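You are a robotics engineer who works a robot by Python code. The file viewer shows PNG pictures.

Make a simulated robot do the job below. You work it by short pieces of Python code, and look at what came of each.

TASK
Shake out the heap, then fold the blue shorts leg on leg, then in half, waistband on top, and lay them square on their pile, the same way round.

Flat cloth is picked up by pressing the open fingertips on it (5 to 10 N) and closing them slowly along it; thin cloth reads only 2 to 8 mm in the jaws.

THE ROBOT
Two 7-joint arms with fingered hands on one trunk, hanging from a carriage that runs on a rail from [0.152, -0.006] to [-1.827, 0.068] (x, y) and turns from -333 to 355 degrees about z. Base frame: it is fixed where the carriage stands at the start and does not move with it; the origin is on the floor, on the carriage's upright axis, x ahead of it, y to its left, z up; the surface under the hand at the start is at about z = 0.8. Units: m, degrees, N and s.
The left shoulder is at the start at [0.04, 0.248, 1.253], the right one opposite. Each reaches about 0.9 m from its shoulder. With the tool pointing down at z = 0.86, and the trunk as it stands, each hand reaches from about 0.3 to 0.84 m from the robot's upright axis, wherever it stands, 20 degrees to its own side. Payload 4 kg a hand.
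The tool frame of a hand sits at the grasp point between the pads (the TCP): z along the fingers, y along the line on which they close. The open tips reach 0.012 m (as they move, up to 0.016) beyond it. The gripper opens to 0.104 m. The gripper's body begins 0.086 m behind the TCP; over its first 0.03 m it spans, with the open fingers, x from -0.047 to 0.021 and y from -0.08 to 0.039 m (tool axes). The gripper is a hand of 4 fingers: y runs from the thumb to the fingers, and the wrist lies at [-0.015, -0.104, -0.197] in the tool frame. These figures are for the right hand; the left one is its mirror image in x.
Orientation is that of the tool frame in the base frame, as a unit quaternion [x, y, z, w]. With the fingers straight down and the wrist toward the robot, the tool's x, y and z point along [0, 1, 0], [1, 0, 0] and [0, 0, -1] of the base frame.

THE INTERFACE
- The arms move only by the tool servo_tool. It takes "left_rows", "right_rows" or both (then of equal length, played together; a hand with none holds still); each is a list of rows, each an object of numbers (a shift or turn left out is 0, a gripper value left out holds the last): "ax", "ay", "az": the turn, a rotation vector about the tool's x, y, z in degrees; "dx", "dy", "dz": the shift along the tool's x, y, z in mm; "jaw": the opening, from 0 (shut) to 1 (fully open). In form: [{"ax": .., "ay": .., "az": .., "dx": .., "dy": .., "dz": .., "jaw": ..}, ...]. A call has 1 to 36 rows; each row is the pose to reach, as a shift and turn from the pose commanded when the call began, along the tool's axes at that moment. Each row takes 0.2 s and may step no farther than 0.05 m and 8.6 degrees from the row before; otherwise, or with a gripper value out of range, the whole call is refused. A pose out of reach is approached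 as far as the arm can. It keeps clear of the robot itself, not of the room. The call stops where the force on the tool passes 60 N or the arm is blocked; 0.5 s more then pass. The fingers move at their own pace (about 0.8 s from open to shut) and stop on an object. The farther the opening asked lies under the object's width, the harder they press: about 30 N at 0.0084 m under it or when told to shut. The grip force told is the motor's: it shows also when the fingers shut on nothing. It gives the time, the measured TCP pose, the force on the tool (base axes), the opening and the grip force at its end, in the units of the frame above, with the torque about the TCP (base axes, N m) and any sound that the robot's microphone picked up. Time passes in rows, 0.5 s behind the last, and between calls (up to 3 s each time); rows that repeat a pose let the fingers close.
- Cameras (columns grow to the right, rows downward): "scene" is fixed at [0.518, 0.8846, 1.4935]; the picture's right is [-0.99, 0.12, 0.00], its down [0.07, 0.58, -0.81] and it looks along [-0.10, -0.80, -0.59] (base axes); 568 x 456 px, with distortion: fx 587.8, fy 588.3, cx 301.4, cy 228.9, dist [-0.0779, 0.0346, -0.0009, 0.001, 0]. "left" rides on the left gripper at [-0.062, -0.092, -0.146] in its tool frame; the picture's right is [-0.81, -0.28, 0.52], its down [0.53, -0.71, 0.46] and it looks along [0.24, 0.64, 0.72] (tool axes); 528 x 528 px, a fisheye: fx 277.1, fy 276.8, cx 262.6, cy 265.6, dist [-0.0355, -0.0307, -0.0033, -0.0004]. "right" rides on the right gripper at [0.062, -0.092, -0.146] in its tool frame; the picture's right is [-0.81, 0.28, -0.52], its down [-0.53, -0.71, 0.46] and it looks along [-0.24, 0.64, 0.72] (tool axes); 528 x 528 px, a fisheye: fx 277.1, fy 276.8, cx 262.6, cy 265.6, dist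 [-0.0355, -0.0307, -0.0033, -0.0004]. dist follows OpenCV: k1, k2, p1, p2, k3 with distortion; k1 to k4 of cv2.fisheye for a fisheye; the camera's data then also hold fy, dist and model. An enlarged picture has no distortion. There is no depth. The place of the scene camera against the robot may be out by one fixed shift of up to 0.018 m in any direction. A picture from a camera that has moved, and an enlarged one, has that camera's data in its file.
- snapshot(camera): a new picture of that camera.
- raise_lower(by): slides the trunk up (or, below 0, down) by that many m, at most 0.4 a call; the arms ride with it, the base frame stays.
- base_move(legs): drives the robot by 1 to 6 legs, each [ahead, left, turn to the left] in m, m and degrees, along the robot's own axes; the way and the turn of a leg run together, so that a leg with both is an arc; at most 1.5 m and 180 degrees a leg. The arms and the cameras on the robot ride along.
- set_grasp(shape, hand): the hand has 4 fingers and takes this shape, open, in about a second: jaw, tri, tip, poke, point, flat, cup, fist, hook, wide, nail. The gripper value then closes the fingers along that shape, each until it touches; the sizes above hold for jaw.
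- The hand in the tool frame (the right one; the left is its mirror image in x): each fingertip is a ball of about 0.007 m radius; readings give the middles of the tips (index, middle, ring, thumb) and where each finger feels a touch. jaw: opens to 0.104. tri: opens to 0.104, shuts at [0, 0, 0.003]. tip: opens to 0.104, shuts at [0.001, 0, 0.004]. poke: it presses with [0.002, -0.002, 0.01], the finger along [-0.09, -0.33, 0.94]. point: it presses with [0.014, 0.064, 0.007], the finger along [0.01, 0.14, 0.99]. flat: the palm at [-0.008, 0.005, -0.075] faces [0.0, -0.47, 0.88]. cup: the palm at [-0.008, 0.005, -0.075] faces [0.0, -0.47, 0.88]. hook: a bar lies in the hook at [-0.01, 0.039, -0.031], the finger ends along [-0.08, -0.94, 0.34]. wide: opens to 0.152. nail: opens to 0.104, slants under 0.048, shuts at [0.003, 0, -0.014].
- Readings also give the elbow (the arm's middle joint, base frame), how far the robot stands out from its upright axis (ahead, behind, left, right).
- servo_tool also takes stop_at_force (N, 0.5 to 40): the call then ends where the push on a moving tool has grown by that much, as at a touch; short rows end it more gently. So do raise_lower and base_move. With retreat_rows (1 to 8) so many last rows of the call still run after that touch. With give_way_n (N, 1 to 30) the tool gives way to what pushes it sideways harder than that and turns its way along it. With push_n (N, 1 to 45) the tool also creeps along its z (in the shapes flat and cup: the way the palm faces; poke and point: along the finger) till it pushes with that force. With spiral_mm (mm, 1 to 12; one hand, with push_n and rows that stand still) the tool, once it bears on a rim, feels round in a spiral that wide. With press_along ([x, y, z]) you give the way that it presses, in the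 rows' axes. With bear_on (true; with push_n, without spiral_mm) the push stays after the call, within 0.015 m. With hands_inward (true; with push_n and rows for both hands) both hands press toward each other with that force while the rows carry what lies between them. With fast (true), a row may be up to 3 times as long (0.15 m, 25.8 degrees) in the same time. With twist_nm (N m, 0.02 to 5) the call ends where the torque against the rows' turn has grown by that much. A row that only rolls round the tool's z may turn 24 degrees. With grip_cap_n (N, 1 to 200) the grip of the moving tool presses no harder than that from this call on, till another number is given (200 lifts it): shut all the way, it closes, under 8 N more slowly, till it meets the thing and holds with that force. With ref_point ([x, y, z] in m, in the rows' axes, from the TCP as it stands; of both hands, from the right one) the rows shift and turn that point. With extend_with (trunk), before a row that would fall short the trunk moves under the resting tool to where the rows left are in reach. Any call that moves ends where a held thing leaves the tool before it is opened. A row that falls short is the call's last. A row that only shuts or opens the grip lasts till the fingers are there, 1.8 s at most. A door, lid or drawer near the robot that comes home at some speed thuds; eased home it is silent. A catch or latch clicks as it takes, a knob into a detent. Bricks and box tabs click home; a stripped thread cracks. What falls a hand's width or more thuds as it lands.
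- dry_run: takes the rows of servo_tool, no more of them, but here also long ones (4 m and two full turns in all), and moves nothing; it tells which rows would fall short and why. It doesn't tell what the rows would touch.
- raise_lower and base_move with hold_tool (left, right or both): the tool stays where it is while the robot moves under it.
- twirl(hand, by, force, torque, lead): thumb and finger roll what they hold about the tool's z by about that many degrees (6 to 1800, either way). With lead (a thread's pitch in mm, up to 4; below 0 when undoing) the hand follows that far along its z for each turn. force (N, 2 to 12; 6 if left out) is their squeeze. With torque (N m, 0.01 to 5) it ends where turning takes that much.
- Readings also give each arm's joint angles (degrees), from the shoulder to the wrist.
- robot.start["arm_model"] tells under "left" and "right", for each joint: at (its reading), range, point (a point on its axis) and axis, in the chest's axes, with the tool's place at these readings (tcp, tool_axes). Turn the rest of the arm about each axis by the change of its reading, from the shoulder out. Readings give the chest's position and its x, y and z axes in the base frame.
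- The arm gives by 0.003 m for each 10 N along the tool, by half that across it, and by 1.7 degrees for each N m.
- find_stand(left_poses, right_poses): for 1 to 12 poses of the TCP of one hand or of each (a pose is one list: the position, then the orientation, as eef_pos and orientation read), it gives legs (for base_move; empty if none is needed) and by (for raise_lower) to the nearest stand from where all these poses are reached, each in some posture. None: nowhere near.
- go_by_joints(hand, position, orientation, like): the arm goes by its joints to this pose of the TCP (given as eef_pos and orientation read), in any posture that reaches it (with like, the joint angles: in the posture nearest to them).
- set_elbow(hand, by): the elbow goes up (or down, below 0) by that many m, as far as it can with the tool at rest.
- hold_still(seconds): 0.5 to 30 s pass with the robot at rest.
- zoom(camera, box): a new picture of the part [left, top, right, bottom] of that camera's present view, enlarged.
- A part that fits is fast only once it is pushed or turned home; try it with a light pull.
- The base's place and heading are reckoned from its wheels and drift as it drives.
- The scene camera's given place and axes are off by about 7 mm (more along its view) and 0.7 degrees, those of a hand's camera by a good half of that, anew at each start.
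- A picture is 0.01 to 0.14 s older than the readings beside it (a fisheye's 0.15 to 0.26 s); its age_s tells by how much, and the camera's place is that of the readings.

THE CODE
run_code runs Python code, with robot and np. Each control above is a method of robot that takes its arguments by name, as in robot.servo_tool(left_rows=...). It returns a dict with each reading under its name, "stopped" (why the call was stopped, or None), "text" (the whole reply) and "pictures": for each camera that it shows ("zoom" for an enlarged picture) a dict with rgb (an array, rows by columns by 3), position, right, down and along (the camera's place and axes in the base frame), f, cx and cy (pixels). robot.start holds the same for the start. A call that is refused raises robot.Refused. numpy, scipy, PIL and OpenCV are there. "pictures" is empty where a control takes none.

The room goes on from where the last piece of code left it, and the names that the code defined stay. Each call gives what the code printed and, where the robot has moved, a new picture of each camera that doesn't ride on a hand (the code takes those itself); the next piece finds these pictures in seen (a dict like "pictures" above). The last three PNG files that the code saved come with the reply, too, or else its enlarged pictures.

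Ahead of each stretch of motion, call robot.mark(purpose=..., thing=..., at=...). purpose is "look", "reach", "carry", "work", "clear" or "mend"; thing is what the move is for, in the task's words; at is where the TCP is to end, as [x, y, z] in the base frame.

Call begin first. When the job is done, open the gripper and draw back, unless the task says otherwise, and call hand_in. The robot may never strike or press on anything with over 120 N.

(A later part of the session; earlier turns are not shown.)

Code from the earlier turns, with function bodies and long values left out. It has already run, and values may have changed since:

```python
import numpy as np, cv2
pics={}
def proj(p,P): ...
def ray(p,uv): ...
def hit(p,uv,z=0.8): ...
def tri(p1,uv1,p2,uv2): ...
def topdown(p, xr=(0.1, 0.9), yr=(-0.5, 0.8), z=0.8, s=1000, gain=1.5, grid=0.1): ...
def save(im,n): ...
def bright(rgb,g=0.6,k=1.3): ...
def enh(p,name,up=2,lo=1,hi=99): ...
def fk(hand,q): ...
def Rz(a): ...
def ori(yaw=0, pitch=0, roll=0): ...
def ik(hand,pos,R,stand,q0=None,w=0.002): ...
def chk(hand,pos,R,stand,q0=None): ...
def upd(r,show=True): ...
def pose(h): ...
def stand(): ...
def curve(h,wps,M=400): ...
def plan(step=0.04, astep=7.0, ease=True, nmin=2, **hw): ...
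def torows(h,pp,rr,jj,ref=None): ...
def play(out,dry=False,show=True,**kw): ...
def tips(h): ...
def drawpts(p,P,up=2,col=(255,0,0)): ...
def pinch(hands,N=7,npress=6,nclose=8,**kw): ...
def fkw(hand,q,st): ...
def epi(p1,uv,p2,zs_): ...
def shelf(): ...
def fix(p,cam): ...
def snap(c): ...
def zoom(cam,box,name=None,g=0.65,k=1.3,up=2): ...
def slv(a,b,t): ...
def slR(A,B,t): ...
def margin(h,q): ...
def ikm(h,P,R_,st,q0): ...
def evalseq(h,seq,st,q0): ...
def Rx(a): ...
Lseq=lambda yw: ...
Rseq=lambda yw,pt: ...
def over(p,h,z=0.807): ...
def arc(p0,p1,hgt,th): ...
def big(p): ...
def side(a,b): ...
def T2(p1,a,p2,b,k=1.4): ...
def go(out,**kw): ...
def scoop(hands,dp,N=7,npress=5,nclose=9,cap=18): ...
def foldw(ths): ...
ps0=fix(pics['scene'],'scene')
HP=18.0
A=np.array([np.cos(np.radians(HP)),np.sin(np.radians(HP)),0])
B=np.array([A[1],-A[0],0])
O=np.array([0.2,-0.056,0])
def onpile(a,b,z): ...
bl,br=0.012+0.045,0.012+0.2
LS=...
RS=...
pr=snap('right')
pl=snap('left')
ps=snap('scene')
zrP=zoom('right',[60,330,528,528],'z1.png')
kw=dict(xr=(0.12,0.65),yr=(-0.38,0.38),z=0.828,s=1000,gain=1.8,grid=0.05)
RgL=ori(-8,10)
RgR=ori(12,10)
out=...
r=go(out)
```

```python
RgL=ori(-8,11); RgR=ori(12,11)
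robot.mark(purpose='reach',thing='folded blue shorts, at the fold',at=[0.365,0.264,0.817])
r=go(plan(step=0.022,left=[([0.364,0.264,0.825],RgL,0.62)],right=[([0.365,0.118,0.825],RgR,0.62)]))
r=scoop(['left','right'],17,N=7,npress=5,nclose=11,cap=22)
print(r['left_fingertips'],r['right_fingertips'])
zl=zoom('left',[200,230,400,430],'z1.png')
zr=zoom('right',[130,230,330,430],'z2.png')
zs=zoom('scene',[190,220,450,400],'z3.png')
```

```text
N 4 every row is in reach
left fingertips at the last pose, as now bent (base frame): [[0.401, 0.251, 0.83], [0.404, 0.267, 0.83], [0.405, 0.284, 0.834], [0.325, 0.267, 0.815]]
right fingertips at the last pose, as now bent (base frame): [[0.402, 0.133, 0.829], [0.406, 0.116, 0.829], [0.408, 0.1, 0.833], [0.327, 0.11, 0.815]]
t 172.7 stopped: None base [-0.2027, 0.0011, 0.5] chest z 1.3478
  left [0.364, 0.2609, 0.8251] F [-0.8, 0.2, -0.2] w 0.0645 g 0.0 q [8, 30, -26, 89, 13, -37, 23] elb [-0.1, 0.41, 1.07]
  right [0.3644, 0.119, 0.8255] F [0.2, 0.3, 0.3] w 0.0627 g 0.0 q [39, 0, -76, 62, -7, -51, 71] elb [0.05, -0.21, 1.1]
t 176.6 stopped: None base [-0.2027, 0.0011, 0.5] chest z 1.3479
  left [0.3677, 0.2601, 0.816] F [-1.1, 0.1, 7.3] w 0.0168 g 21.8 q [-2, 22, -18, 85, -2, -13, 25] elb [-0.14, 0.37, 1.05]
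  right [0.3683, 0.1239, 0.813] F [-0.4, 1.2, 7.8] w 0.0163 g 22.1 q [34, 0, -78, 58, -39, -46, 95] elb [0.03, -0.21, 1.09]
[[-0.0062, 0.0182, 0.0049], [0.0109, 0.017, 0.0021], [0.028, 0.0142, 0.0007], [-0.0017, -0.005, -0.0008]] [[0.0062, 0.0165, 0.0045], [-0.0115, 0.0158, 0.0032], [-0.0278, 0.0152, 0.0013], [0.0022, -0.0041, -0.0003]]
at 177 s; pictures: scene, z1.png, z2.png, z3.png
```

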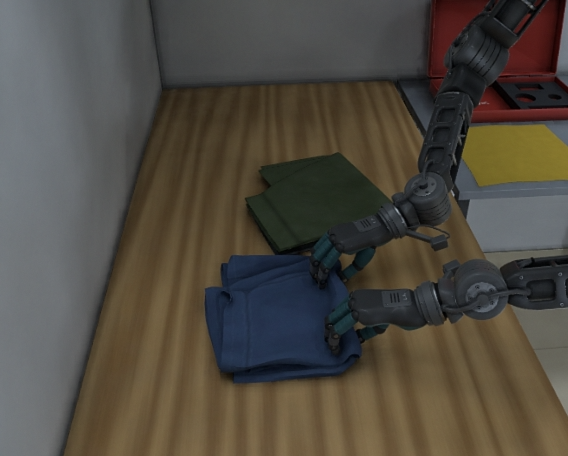

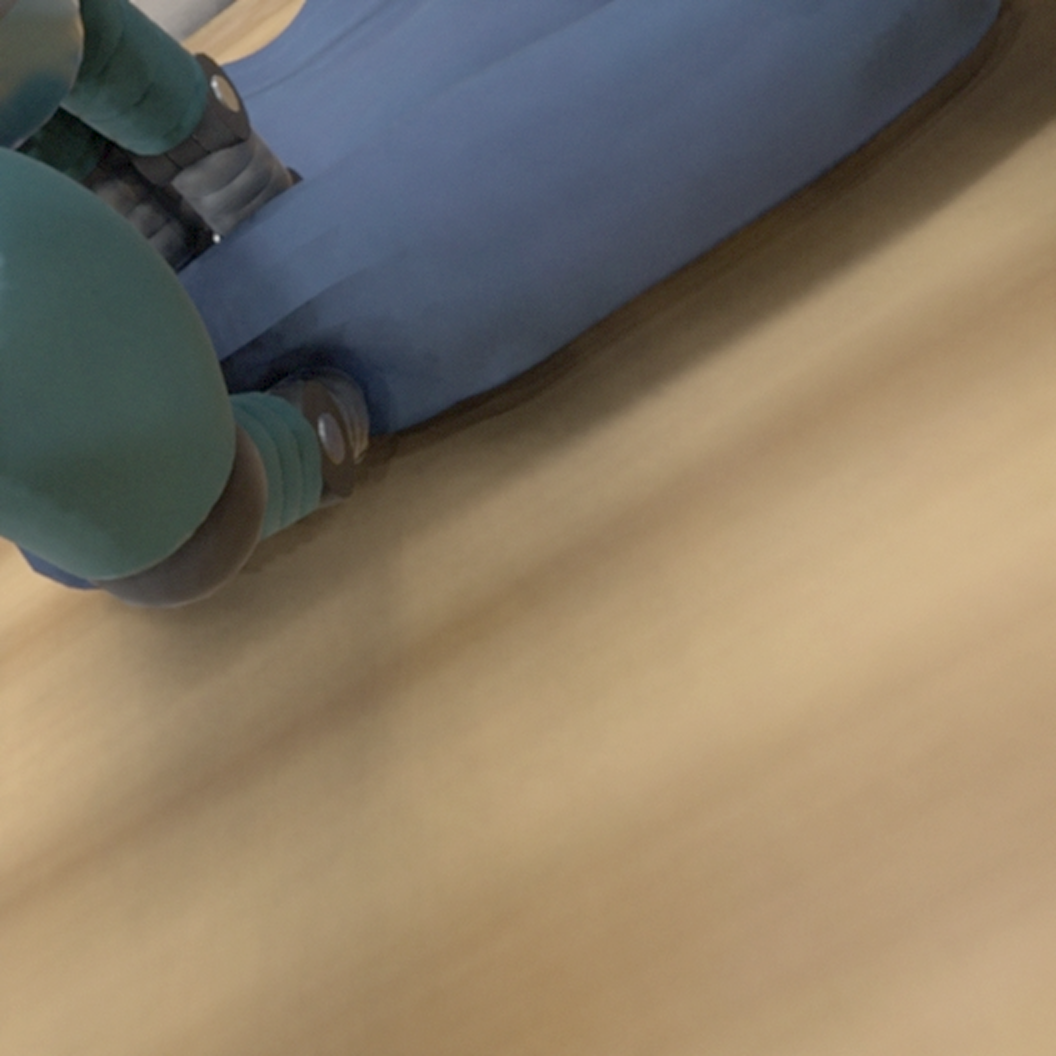

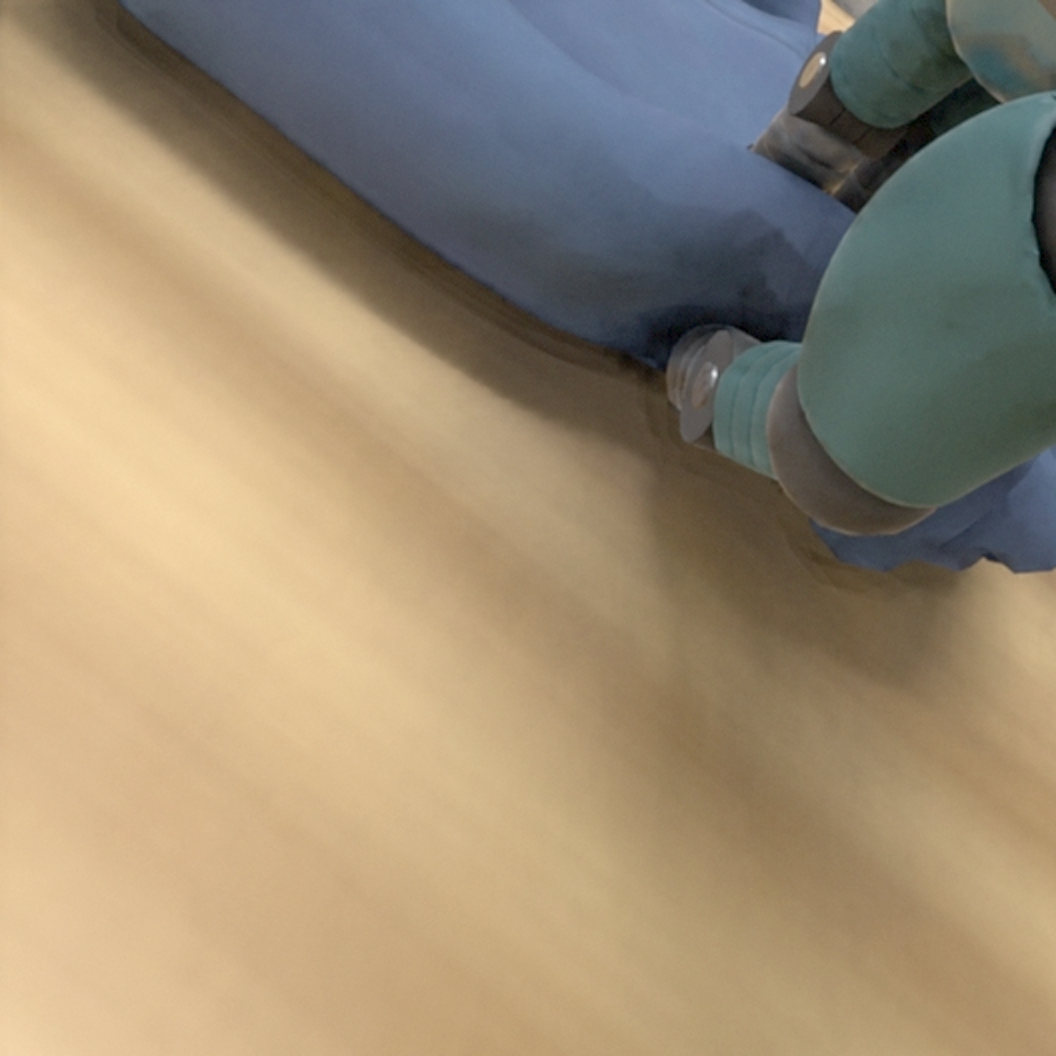

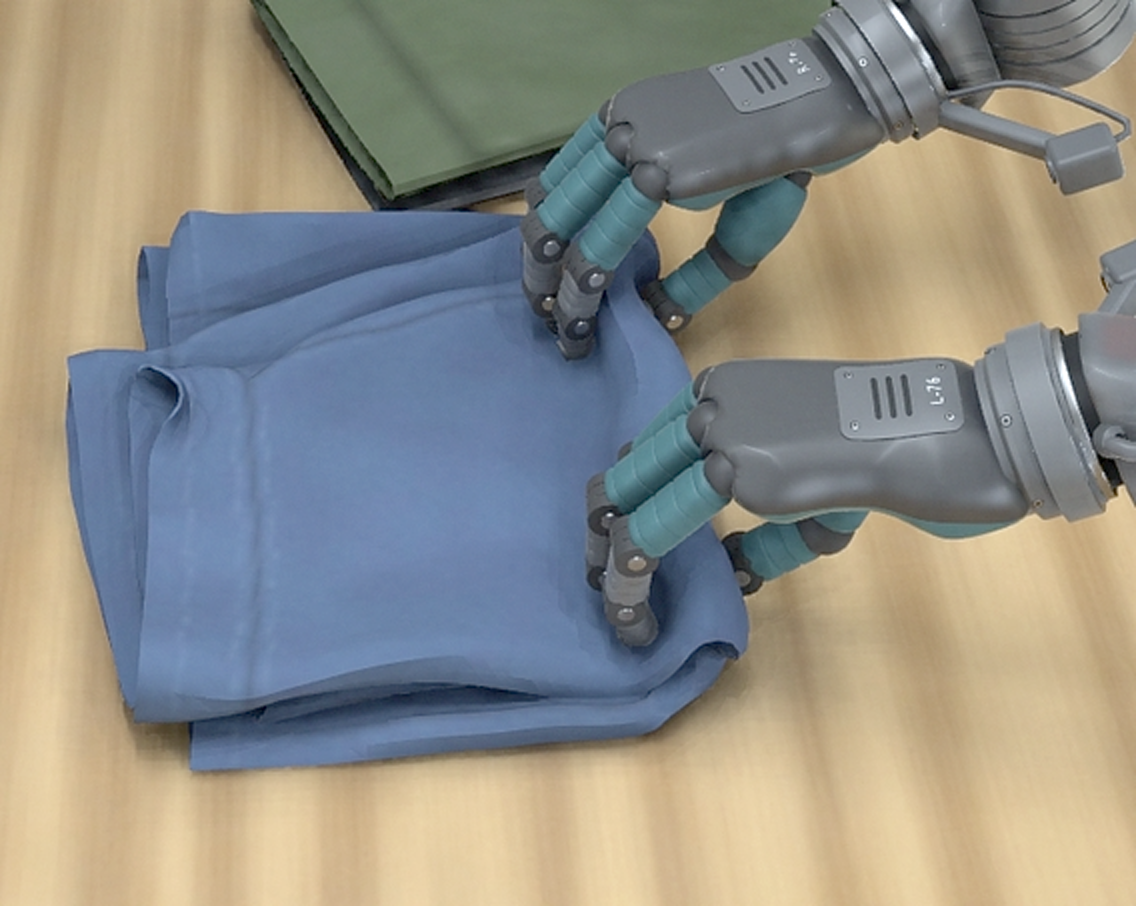

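```python
O=np.array([0.204,-0.050,0]); bl,br=0.058,0.196
def hs(c,hd,sep=0.138):
    b=np.array([np.sin(np.radians(hd)),-np.cos(np.radians(hd)),0]); c=np.array(c); return c-b*sep/2,c+b*sep/2
cS=onpile(0.258,(bl+br)/2,1.085)
Cs=[([0.39,0.192,0.87],0,28),([0.45,0.192,0.95],0,24),([0.505,0.185,1.03],0,20),([0.515,0.12,1.085],4,18),([0.50,-0.01,1.09],13,18),(cS,18,18)]
def Wc(Cs): return dict(left=[(hs(c,hd)[0],ori(hd-8,pt),0) for c,hd,pt in Cs],right=[(hs(c,hd)[1],ori(hd+12,pt),0) for c,hd,pt in Cs])
m=(bl+br)/2
Cd=[(onpile(0.245,m,1.055),18,20),(onpile(0.20,m,1.015),18,23),(onpile(0.13,m,0.945),18,28),(onpile(0.075,m,0.89),18,32),(onpile(0.043,m,0.858),18,35)]
d=play(plan(step=0.04,**Wc(Cs+Cd)),dry=True)
if 'every row is in reach' in d['text']:
    robot.mark(purpose='carry',thing='folded blue shorts to their pile',at=hs(Cd[-1][0],18)[0].tolist())
    r=go(plan(step=0.024,**Wc(Cs)))
    pr=snap('right'); pl=snap('left'); ps=snap('scene')
    save(cv2.resize(np.hstack([bright(pl['rgb']),bright(pr['rgb'])]),None,fx=1.5,fy=1.5),'z1.png')
    zs=zoom('scene',[180,20,450,270],'z2.png')
```

```text
N 24 every row is in reach
left fingertips at the last pose, as now bent (base frame): [[0.281, -0.094, 0.862], [0.276, -0.078, 0.861], [0.27, -0.062, 0.862], [0.259, -0.093, 0.852]]
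right fingertips at the last pose, as now bent (base frame): [[0.315, -0.213, 0.862], [0.323, -0.228, 0.863], [0.329, -0.244, 0.864], [0.3, -0.226, 0.854]]
N 25 every row is in reach
left fingertips at the last pose, as now bent (base frame): [[0.487, -0.026, 1.083], [0.482, -0.01, 1.083], [0.477, 0.006, 1.084], [0.463, -0.026, 1.08]]
right fingertips at the last pose, as now bent (base frame): [[0.521, -0.146, 1.083], [0.53, -0.161, 1.084], [0.537, -0.177, 1.085], [0.506, -0.16, 1.081]]
t 182.1 stopped: None base [-0.2027, 0.0011, 0.5] chest z 1.3478
  left [0.4674, -0.0243, 1.0814] F [0.4, -0.4, -2.0] w 0.0136 g 21.9 q [48, -2, -51, 77, -11, -81, 59] elb [0.09, 0.23, 1.15]
  right [0.5094, -0.158, 1.0809] F [0.4, -0.6, -1.0] w 0.0122 g 22.0 q [57, 40, -58, 82, 58, -41, 8] elb [0.07, -0.43, 1.22]
at 183 s; pictures: scene, z1.png, z2.png
```

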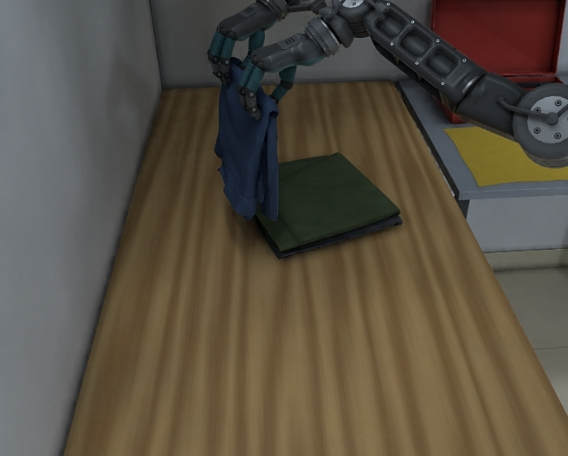

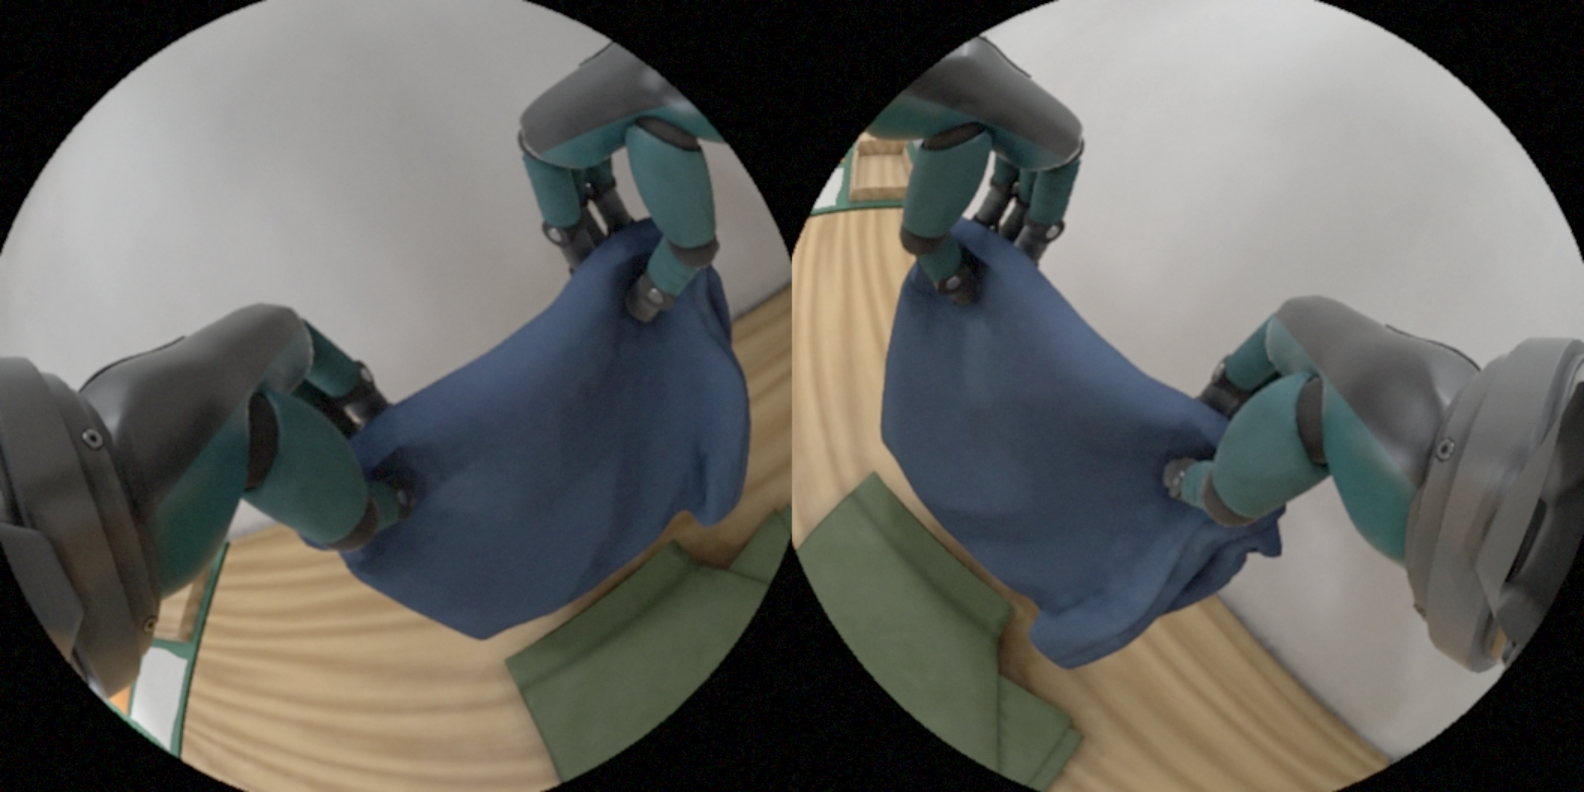

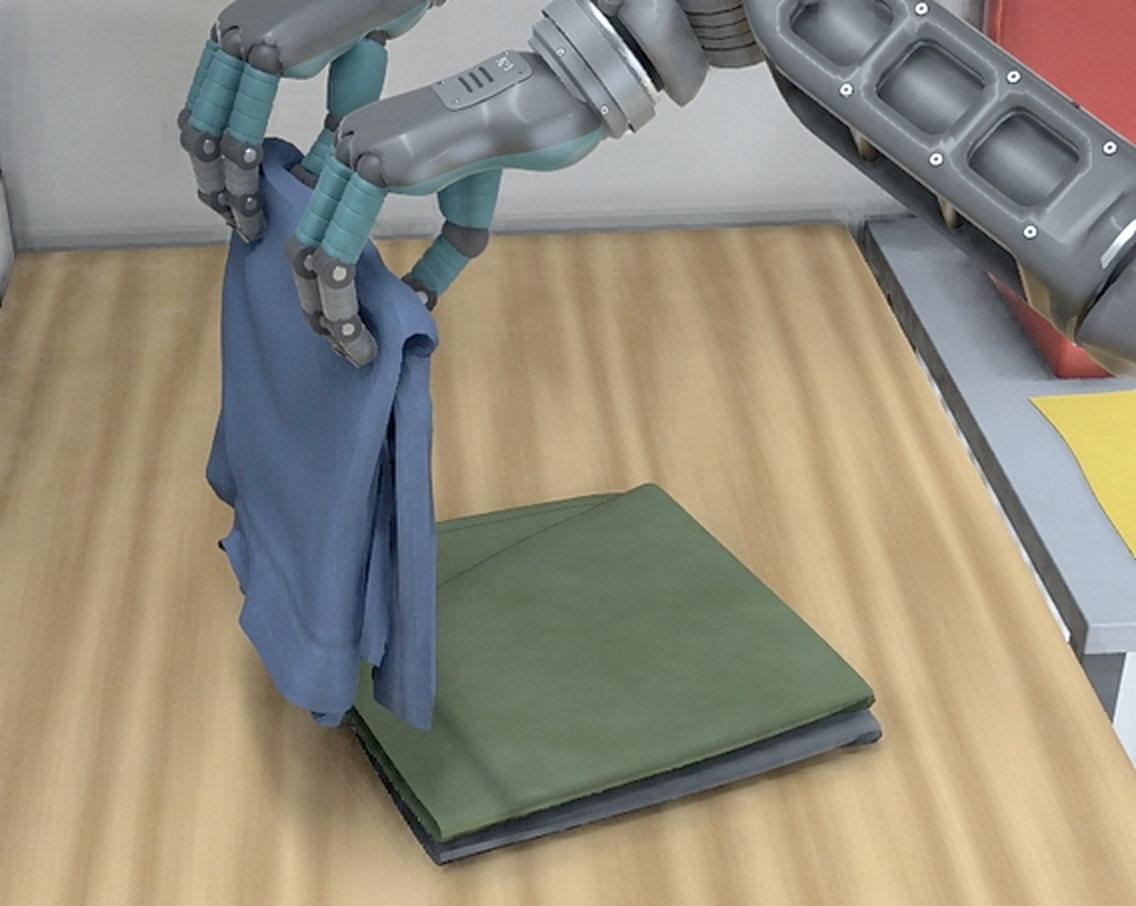

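```python
def ab(P): P=np.array(P); return np.round([(P-O)@A,(P-O)@B,P[2]],3)
for n,t in [('hem L',tri(zs,(430/2,728/2),pl,(485/1.5,638/1.5))),('hem R',tri(pl,(708/1.5,526/1.5),pr,(1068/1.5-528,667/1.5))),('hem R2',tri(pl,(697/1.5,505/1.5),pr,(1031/1.5-528,635/1.5))),
            ('P1',tri(pl,(506/1.5,661/1.5),pr,(875/1.5-528,472/1.5))),('P1s',tri(zs,(440/2,836/2),pl,(506/1.5,661/1.5))),('P2',tri(pl,(677/1.5,541/1.5),pr,(1014/1.5-528,609/1.5))),('P2s',tri(ps0,(246,198),pr,(1014/1.5-528,609/1.5))),('hemP',tri(ps0,(259,170),pr,(1070/1.5-528,720/1.5)))]:
    print(n,ab(t[0]),round(t[1],4))
print('hands',ab(pose('left')[0]),ab(pose('right')[0]))
zr=zoom('right',[100,280,360,500],'z1.png')
zl=zoom('left',[250,220,528,470],'z2.png')
```

```text
hem L [0.258 0.005 0.889] 0.003
hem R [0.364 0.347 0.442] 0.0238
hem R2 [0.237 0.206 0.874] 0.0088
P1 [ 0.258 -0.003  0.825] 0.0158
P1s [ 0.254 -0.003  0.825] 0.0091
P2 [0.248 0.183 0.842] 0.0141
P2s [0.257 0.184 0.833] 0.0052
hemP [0.189 0.279 0.832] 0.0013
hands [0.258 0.057 1.081] [0.257 0.197 1.081]
at 183 s; pictures: z1.png, z2.png
```

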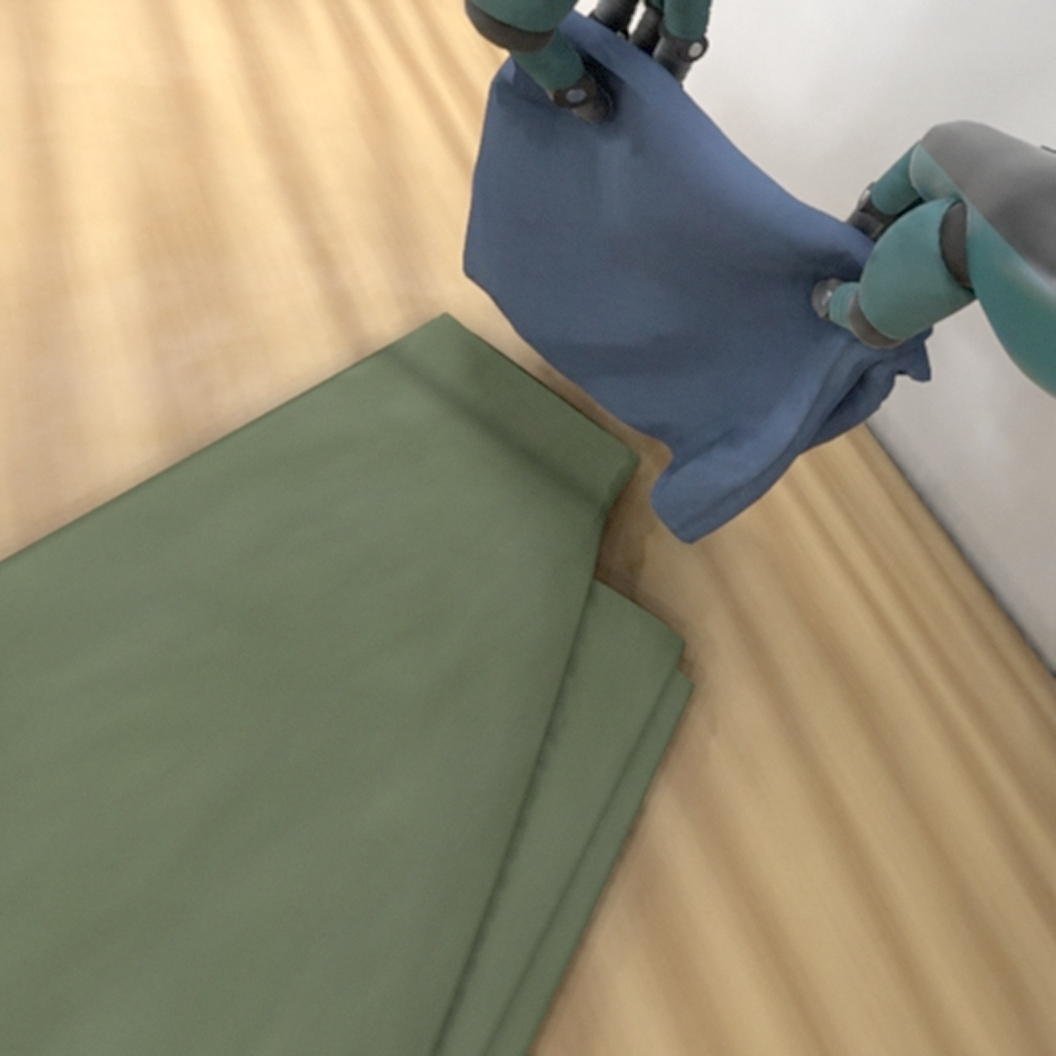

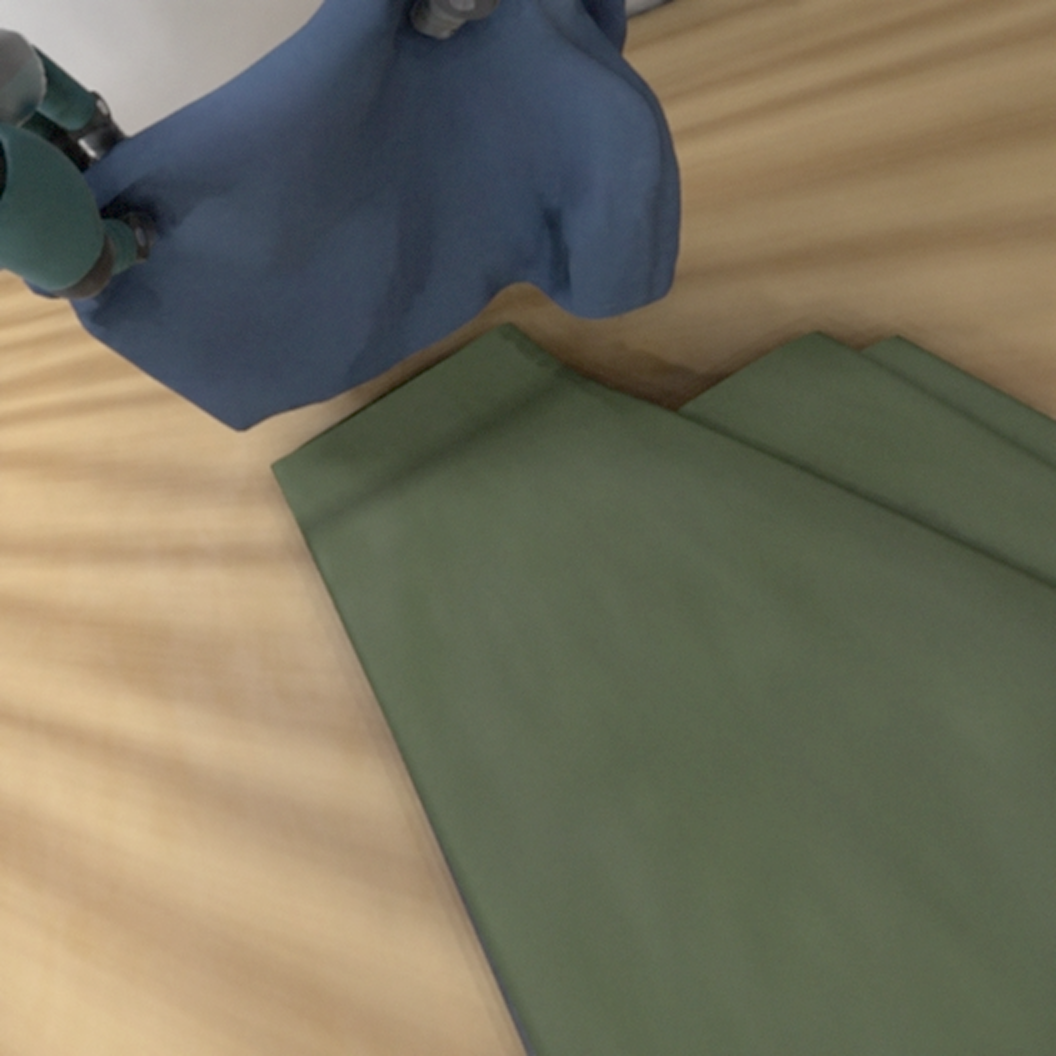

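```python
m=(bl+br)/2
Cd=[(onpile(0.262,m,1.047),18,20),(onpile(0.232,m,1.021),18,21),(onpile(0.185,m,0.985),18,24),(onpile(0.125,m,0.933),18,28),(onpile(0.075,m,0.888),18,32),(onpile(0.046,m,0.862),18,35)]
robot.mark(purpose='carry',thing='folded blue shorts onto their pile',at=hs(Cd[-1][0],18)[0].tolist())
r=go(plan(step=0.02,**Wc(Cd)))
pr=snap('right'); pl=snap('left'); ps=snap('scene')
save(cv2.resize(np.hstack([bright(pl['rgb']),bright(pr['rgb'])]),None,fx=1.5,fy=1.5),'z1.png')
zs=zoom('scene',[225,110,435,275],'z2.png')
```

```text
N 18 every row is in reach
left fingertips at the last pose, as now bent (base frame): [[0.284, -0.095, 0.867], [0.28, -0.078, 0.866], [0.273, -0.062, 0.867], [0.264, -0.093, 0.858]]
right fingertips at the last pose, as now bent (base frame): [[0.319, -0.213, 0.869], [0.326, -0.228, 0.869], [0.328, -0.245, 0.869], [0.304, -0.226, 0.861]]
t 187.4 stopped: None base [-0.2027, 0.0011, 0.5] chest z 1.347
  left [0.2673, -0.0911, 0.8607] F [0.5, 0.9, -0.1] w 0.0136 g 21.7 q [25, -2, -83, 72, -48, -83, 100] elb [-0.02, 0.22, 1.05]
  right [0.3084, -0.2258, 0.8635] F [0.8, 0.0, 0.6] w 0.0122 g 22.1 q [-2, 49, -34, 96, 23, 4, 17] elb [-0.14, -0.48, 1.12]
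at 187 s; pictures: scene, z1.png, z2.png
```

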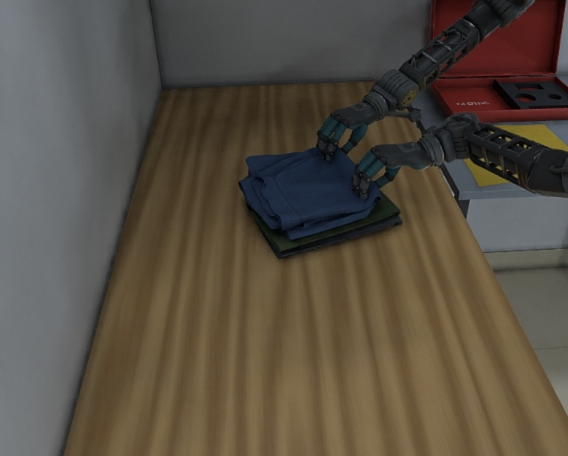

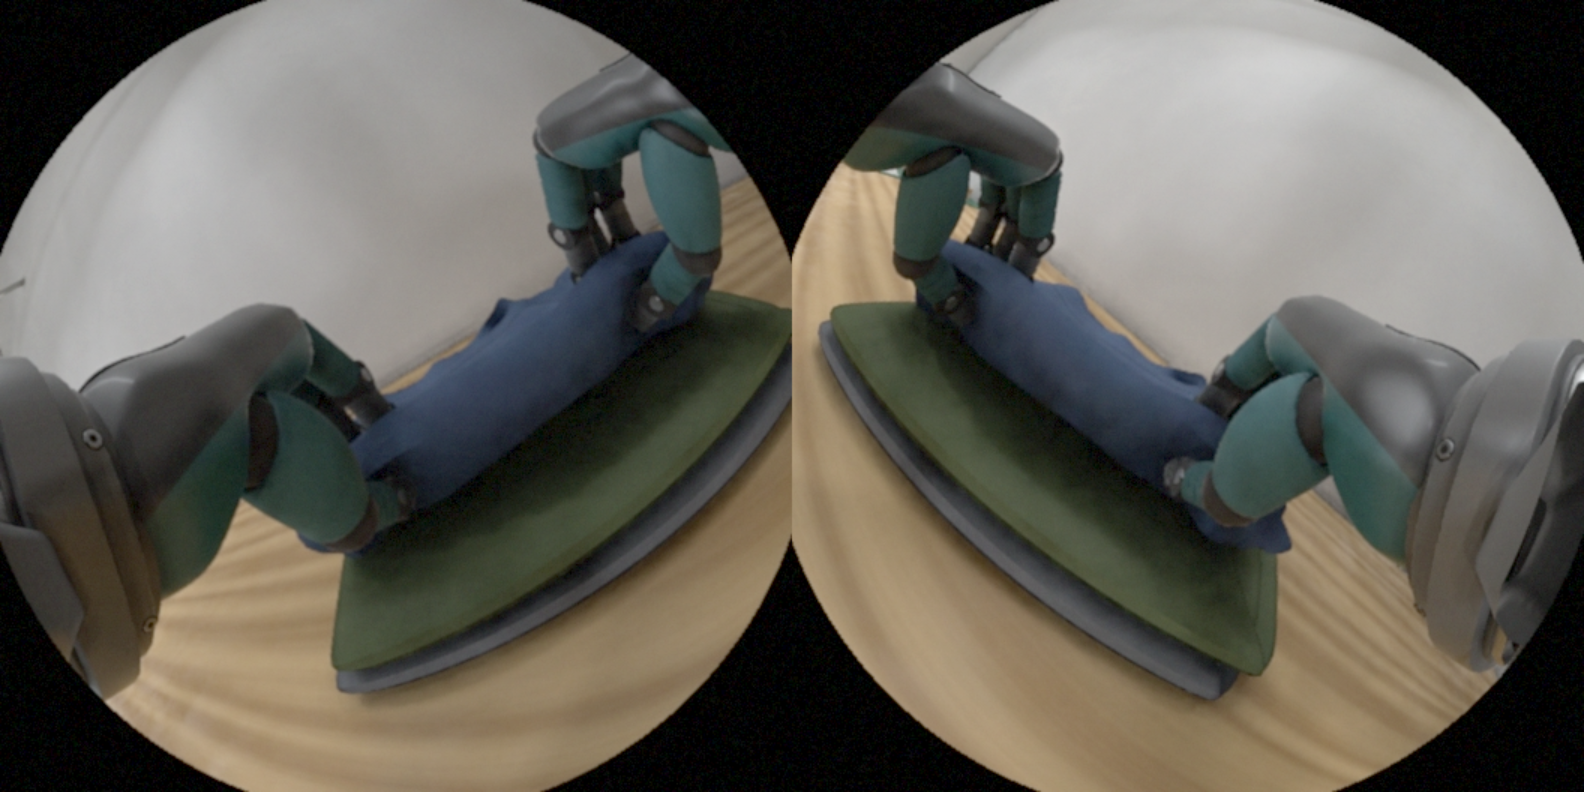

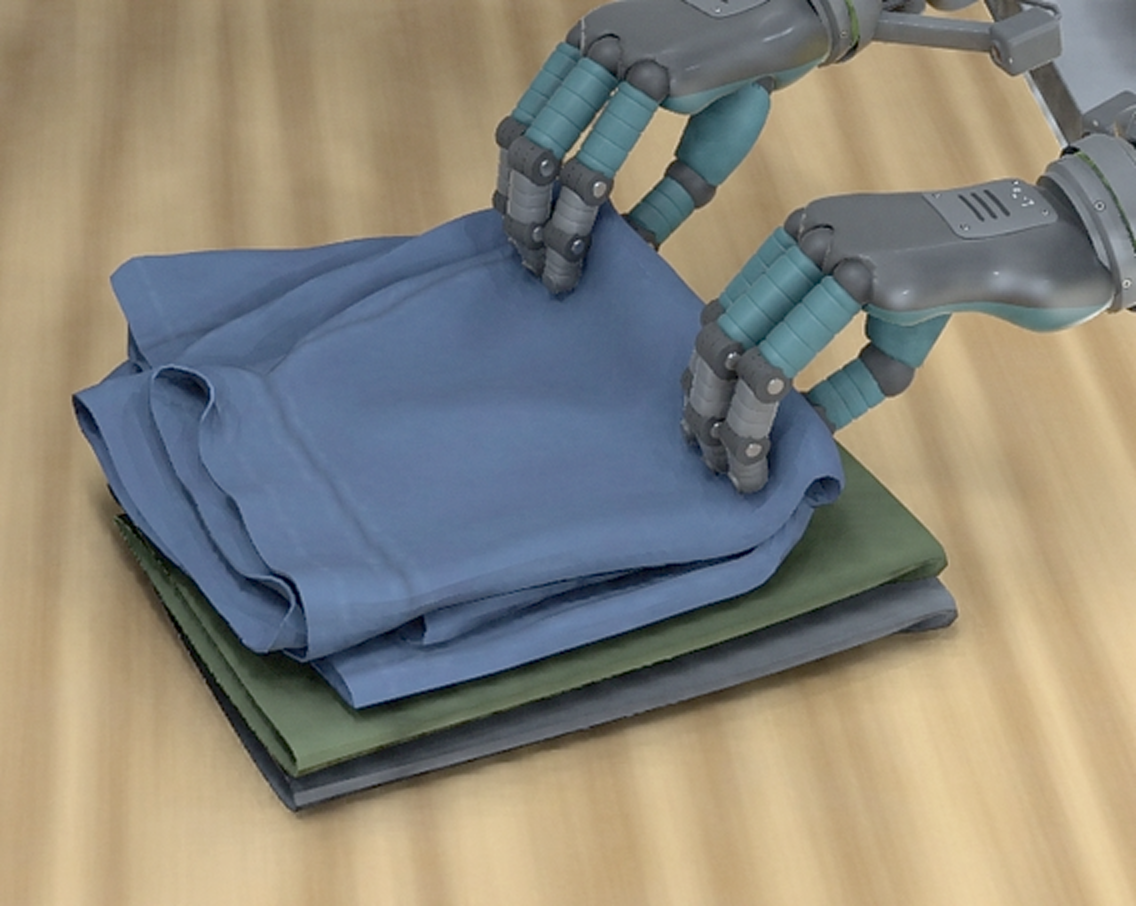

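```python
def Wj(Cs): return dict(left=[(hs(c,hd)[0],ori(hd-8,pt),j) for c,hd,pt,j in Cs],right=[(hs(c,hd)[1],ori(hd+12,pt),j) for c,hd,pt,j in Cs])
C1=[(onpile(0.041,m,0.855),18,37,0),(onpile(0.041,m,0.860),18,37,0.3),(onpile(0.041,m,0.869),18,37,0.55)]
C2=[(onpile(0.022,m,0.878),18,37,0.65),(onpile(-0.005,m,0.90),18,34,0.7),(onpile(-0.02,m,0.96),18,25,0.8)]
W2=Wj(C2)
W2['left'].append(([0.27,0.12,1.03],ori(0,12),1.0)); W2['right'].append(([0.30,-0.27,1.05],ori(15,12),1.0))
W1=Wj(C1)
d=play(plan(step=0.03,left=W1['left']+W2['left'],right=W1['right']+W2['right']),dry=True)
if 'every row is in reach' in d['text']:
    r=go(plan(step=0.01,nmin=5,**W1))
    robot.mark(purpose='clear',thing='blue shorts on their pile',at=[0.27,0.12,1.03])
    r=go(plan(step=0.025,**W2))
    pr=snap('right'); pl=snap('left'); ps=snap('scene')
    save(cv2.resize(np.hstack([bright(pl['rgb']),bright(pr['rgb'])]),None,fx=1.5,fy=1.5),'z1.png')
    zs=zoom('scene',[225,110,435,275],'z2.png')
```

```text
N 21 every row is in reach
left fingertips at the last pose, as now bent (base frame): [[0.287, 0.112, 1.03], [0.286, 0.13, 1.03], [0.283, 0.147, 1.032], [0.266, 0.118, 1.029]]
right fingertips at the last pose, as now bent (base frame): [[0.314, -0.261, 1.049], [0.317, -0.277, 1.05], [0.316, -0.294, 1.052], [0.296, -0.269, 1.049]]
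N 5 every row is in reach
left fingertips at the last pose, as now bent (base frame): [[0.277, -0.097, 0.876], [0.273, -0.079, 0.875], [0.266, -0.063, 0.876], [0.257, -0.094, 0.866]]
right fingertips at the last pose, as now bent (base frame): [[0.314, -0.212, 0.875], [0.321, -0.226, 0.875], [0.323, -0.243, 0.875], [0.3, -0.223, 0.867]]
t 188.9 stopped: None base [-0.2027, 0.0011, 0.5] chest z 1.3471
  left [0.2601, -0.0929, 0.8687] F [0.4, 0.0, -0.3] w 0.056 g 0.1 q [26, -2, -85, 74, -48, -86, 100] elb [-0.02, 0.22, 1.06]
  right [0.3038, -0.2226, 0.8683] F [0.1, -0.2, -0.1] w 0.0553 g 0.0 q [-5, 48, -31, 97, 23, 7, 16] elb [-0.15, -0.47, 1.12]
N 22 every row is in reach
left fingertips at the last pose, as now bent (base frame): [[0.306, 0.114, 1.034], [0.307, 0.131, 1.034], [0.306, 0.148, 1.038], [0.235, 0.12, 1.019]]
right fingertips at the last pose, as now bent (base frame): [[0.334, -0.255, 1.054], [0.338, -0.271, 1.054], [0.342, -0.288, 1.057], [0.266, -0.28, 1.04]]
t 193.8 stopped: None base [-0.2027, 0.0011, 0.5] chest z 1.3479
  left [0.2726, 0.1196, 1.0297] F [0.7, 0.4, -0.2] w 0.0987 g 0.1 q [24, 37, -51, 129, 1, -85, 59] elb [-0.03, 0.43, 1.11]
  right [0.3, -0.2714, 1.0501] F [0.3, 0.1, 0.3] w 0.0969 g 0.0 q [2, 62, -14, 127, 38, -53, 30] elb [-0.12, -0.52, 1.19]
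at 195 s; pictures: scene, z1.png, z2.png
```

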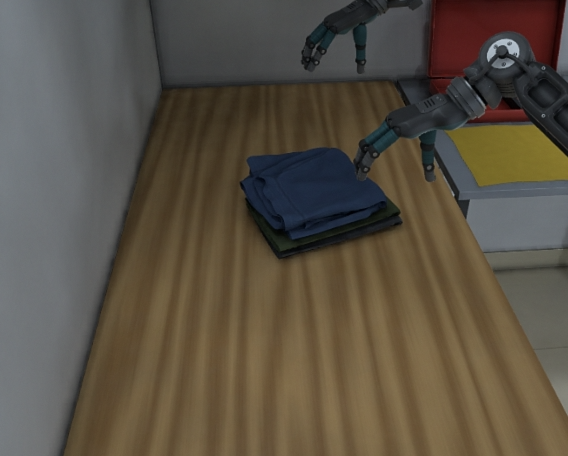

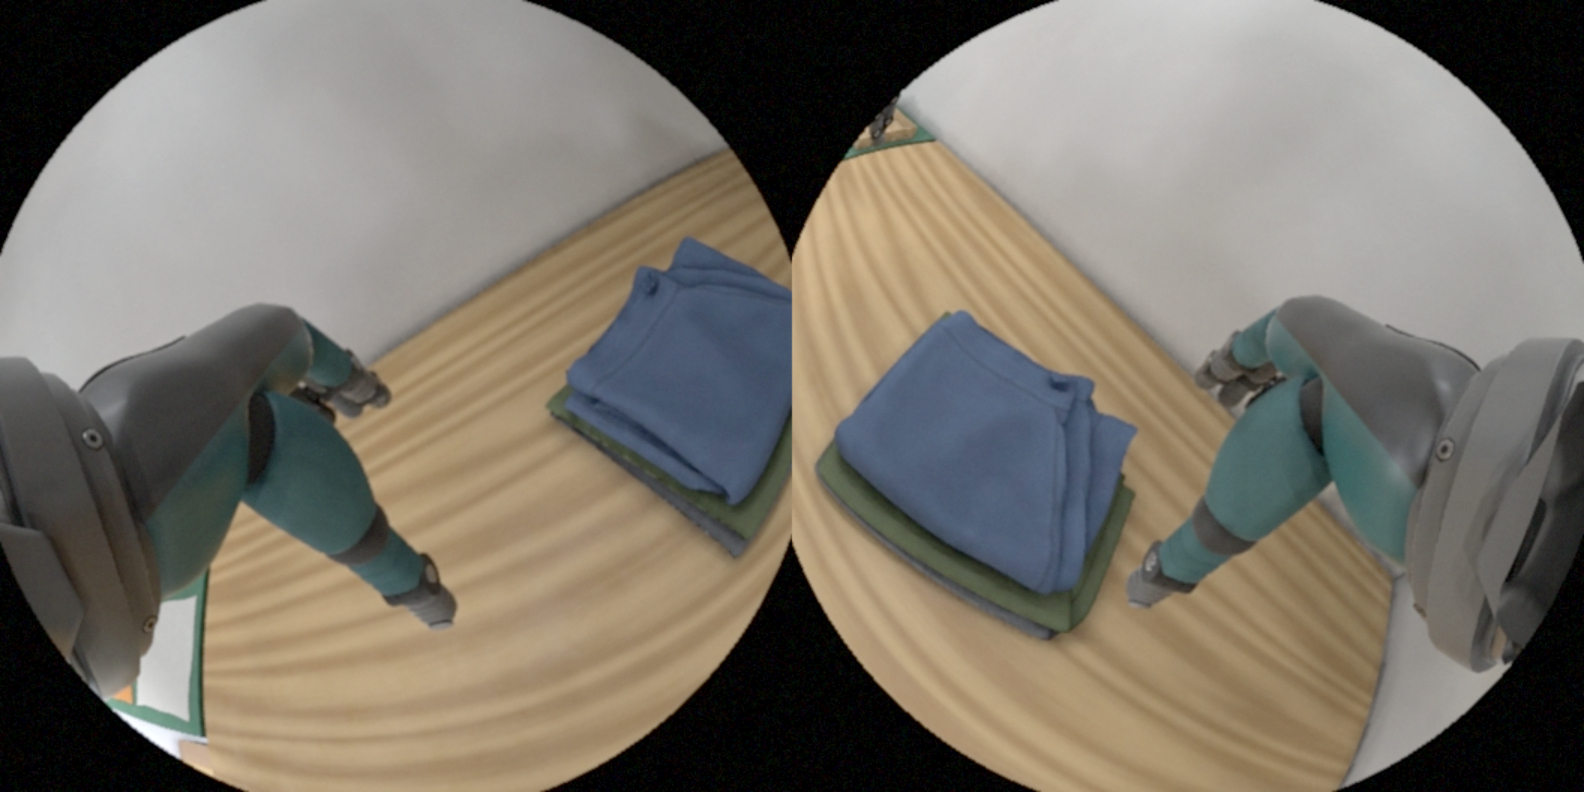

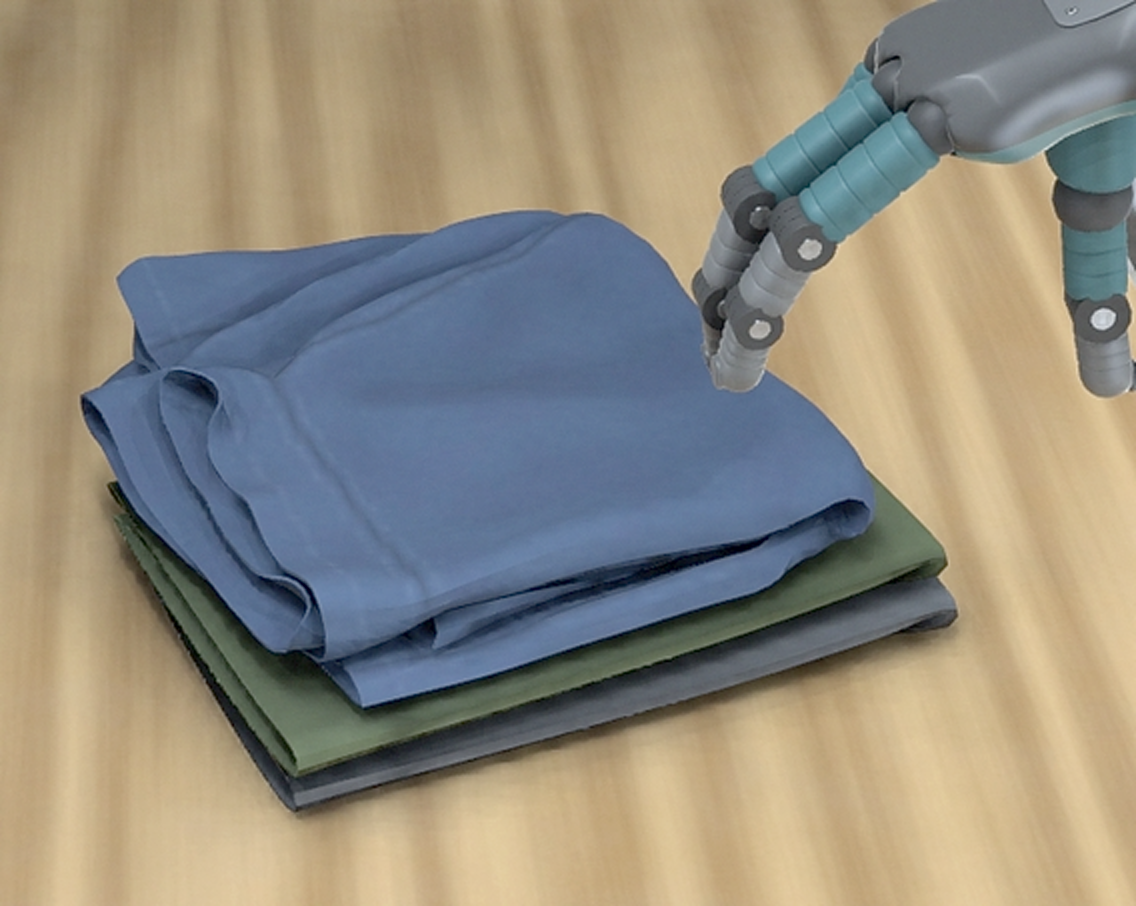

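```python
zr=zoom('right',[5,190,245,440],'z1.png'); zl=zoom('left',[350,140,528,390],'z2.png')
kw=dict(xr=(0.15,0.6),yr=(-0.38,0.1),s=1100,gain=1.8,grid=0.05)
save(np.hstack([topdown(zs,z=0.855,**kw),topdown(zr,z=0.855,**kw),topdown(zl,z=0.855,**kw)]),'z3.png')
def R_(u,v): return (u/1.5-528,v/1.5)
def L_(u,v): return (u/1.5,v/1.5)
for n,t in [('waist L',tri(zs,(322/2,625/2),pr,R_(962,312))),('waist R low',tri(zs,(82/2,398/2),pr,R_(1092,378))),('waist R top',tri(zs,(190/2,372/2),pr,R_(1066,384))),
            ('hem R top',tri(zs,(125/2,265/2),pr,R_(1136,430))),('fold L',tri(zs,(870/2,515/2),pl,L_(735,500))),('hem L low',tri(zs,(365/2,707/2),pl,L_(565,405))),('band line',tri(zs,(275/2,375/2),pr,R_(1058,410)))]:
    print(n,ab(t[0]),round(t[1],4))
```

```text
waist L [0.237 0.032 0.86 ] 0.0086
waist R low [0.26  0.203 0.861] 0.0023
waist R top [0.221 0.182 0.873] 0.0034
hem R top [0.215 0.27  0.873] 0.0029
fold L [0.022 0.01  0.855] 0.0053
hem L low [0.228 0.002 0.837] 0.0055
band line [0.188 0.185 0.864] 0.0039
at 197 s; pictures: z1.png, z2.png, z3.png
```

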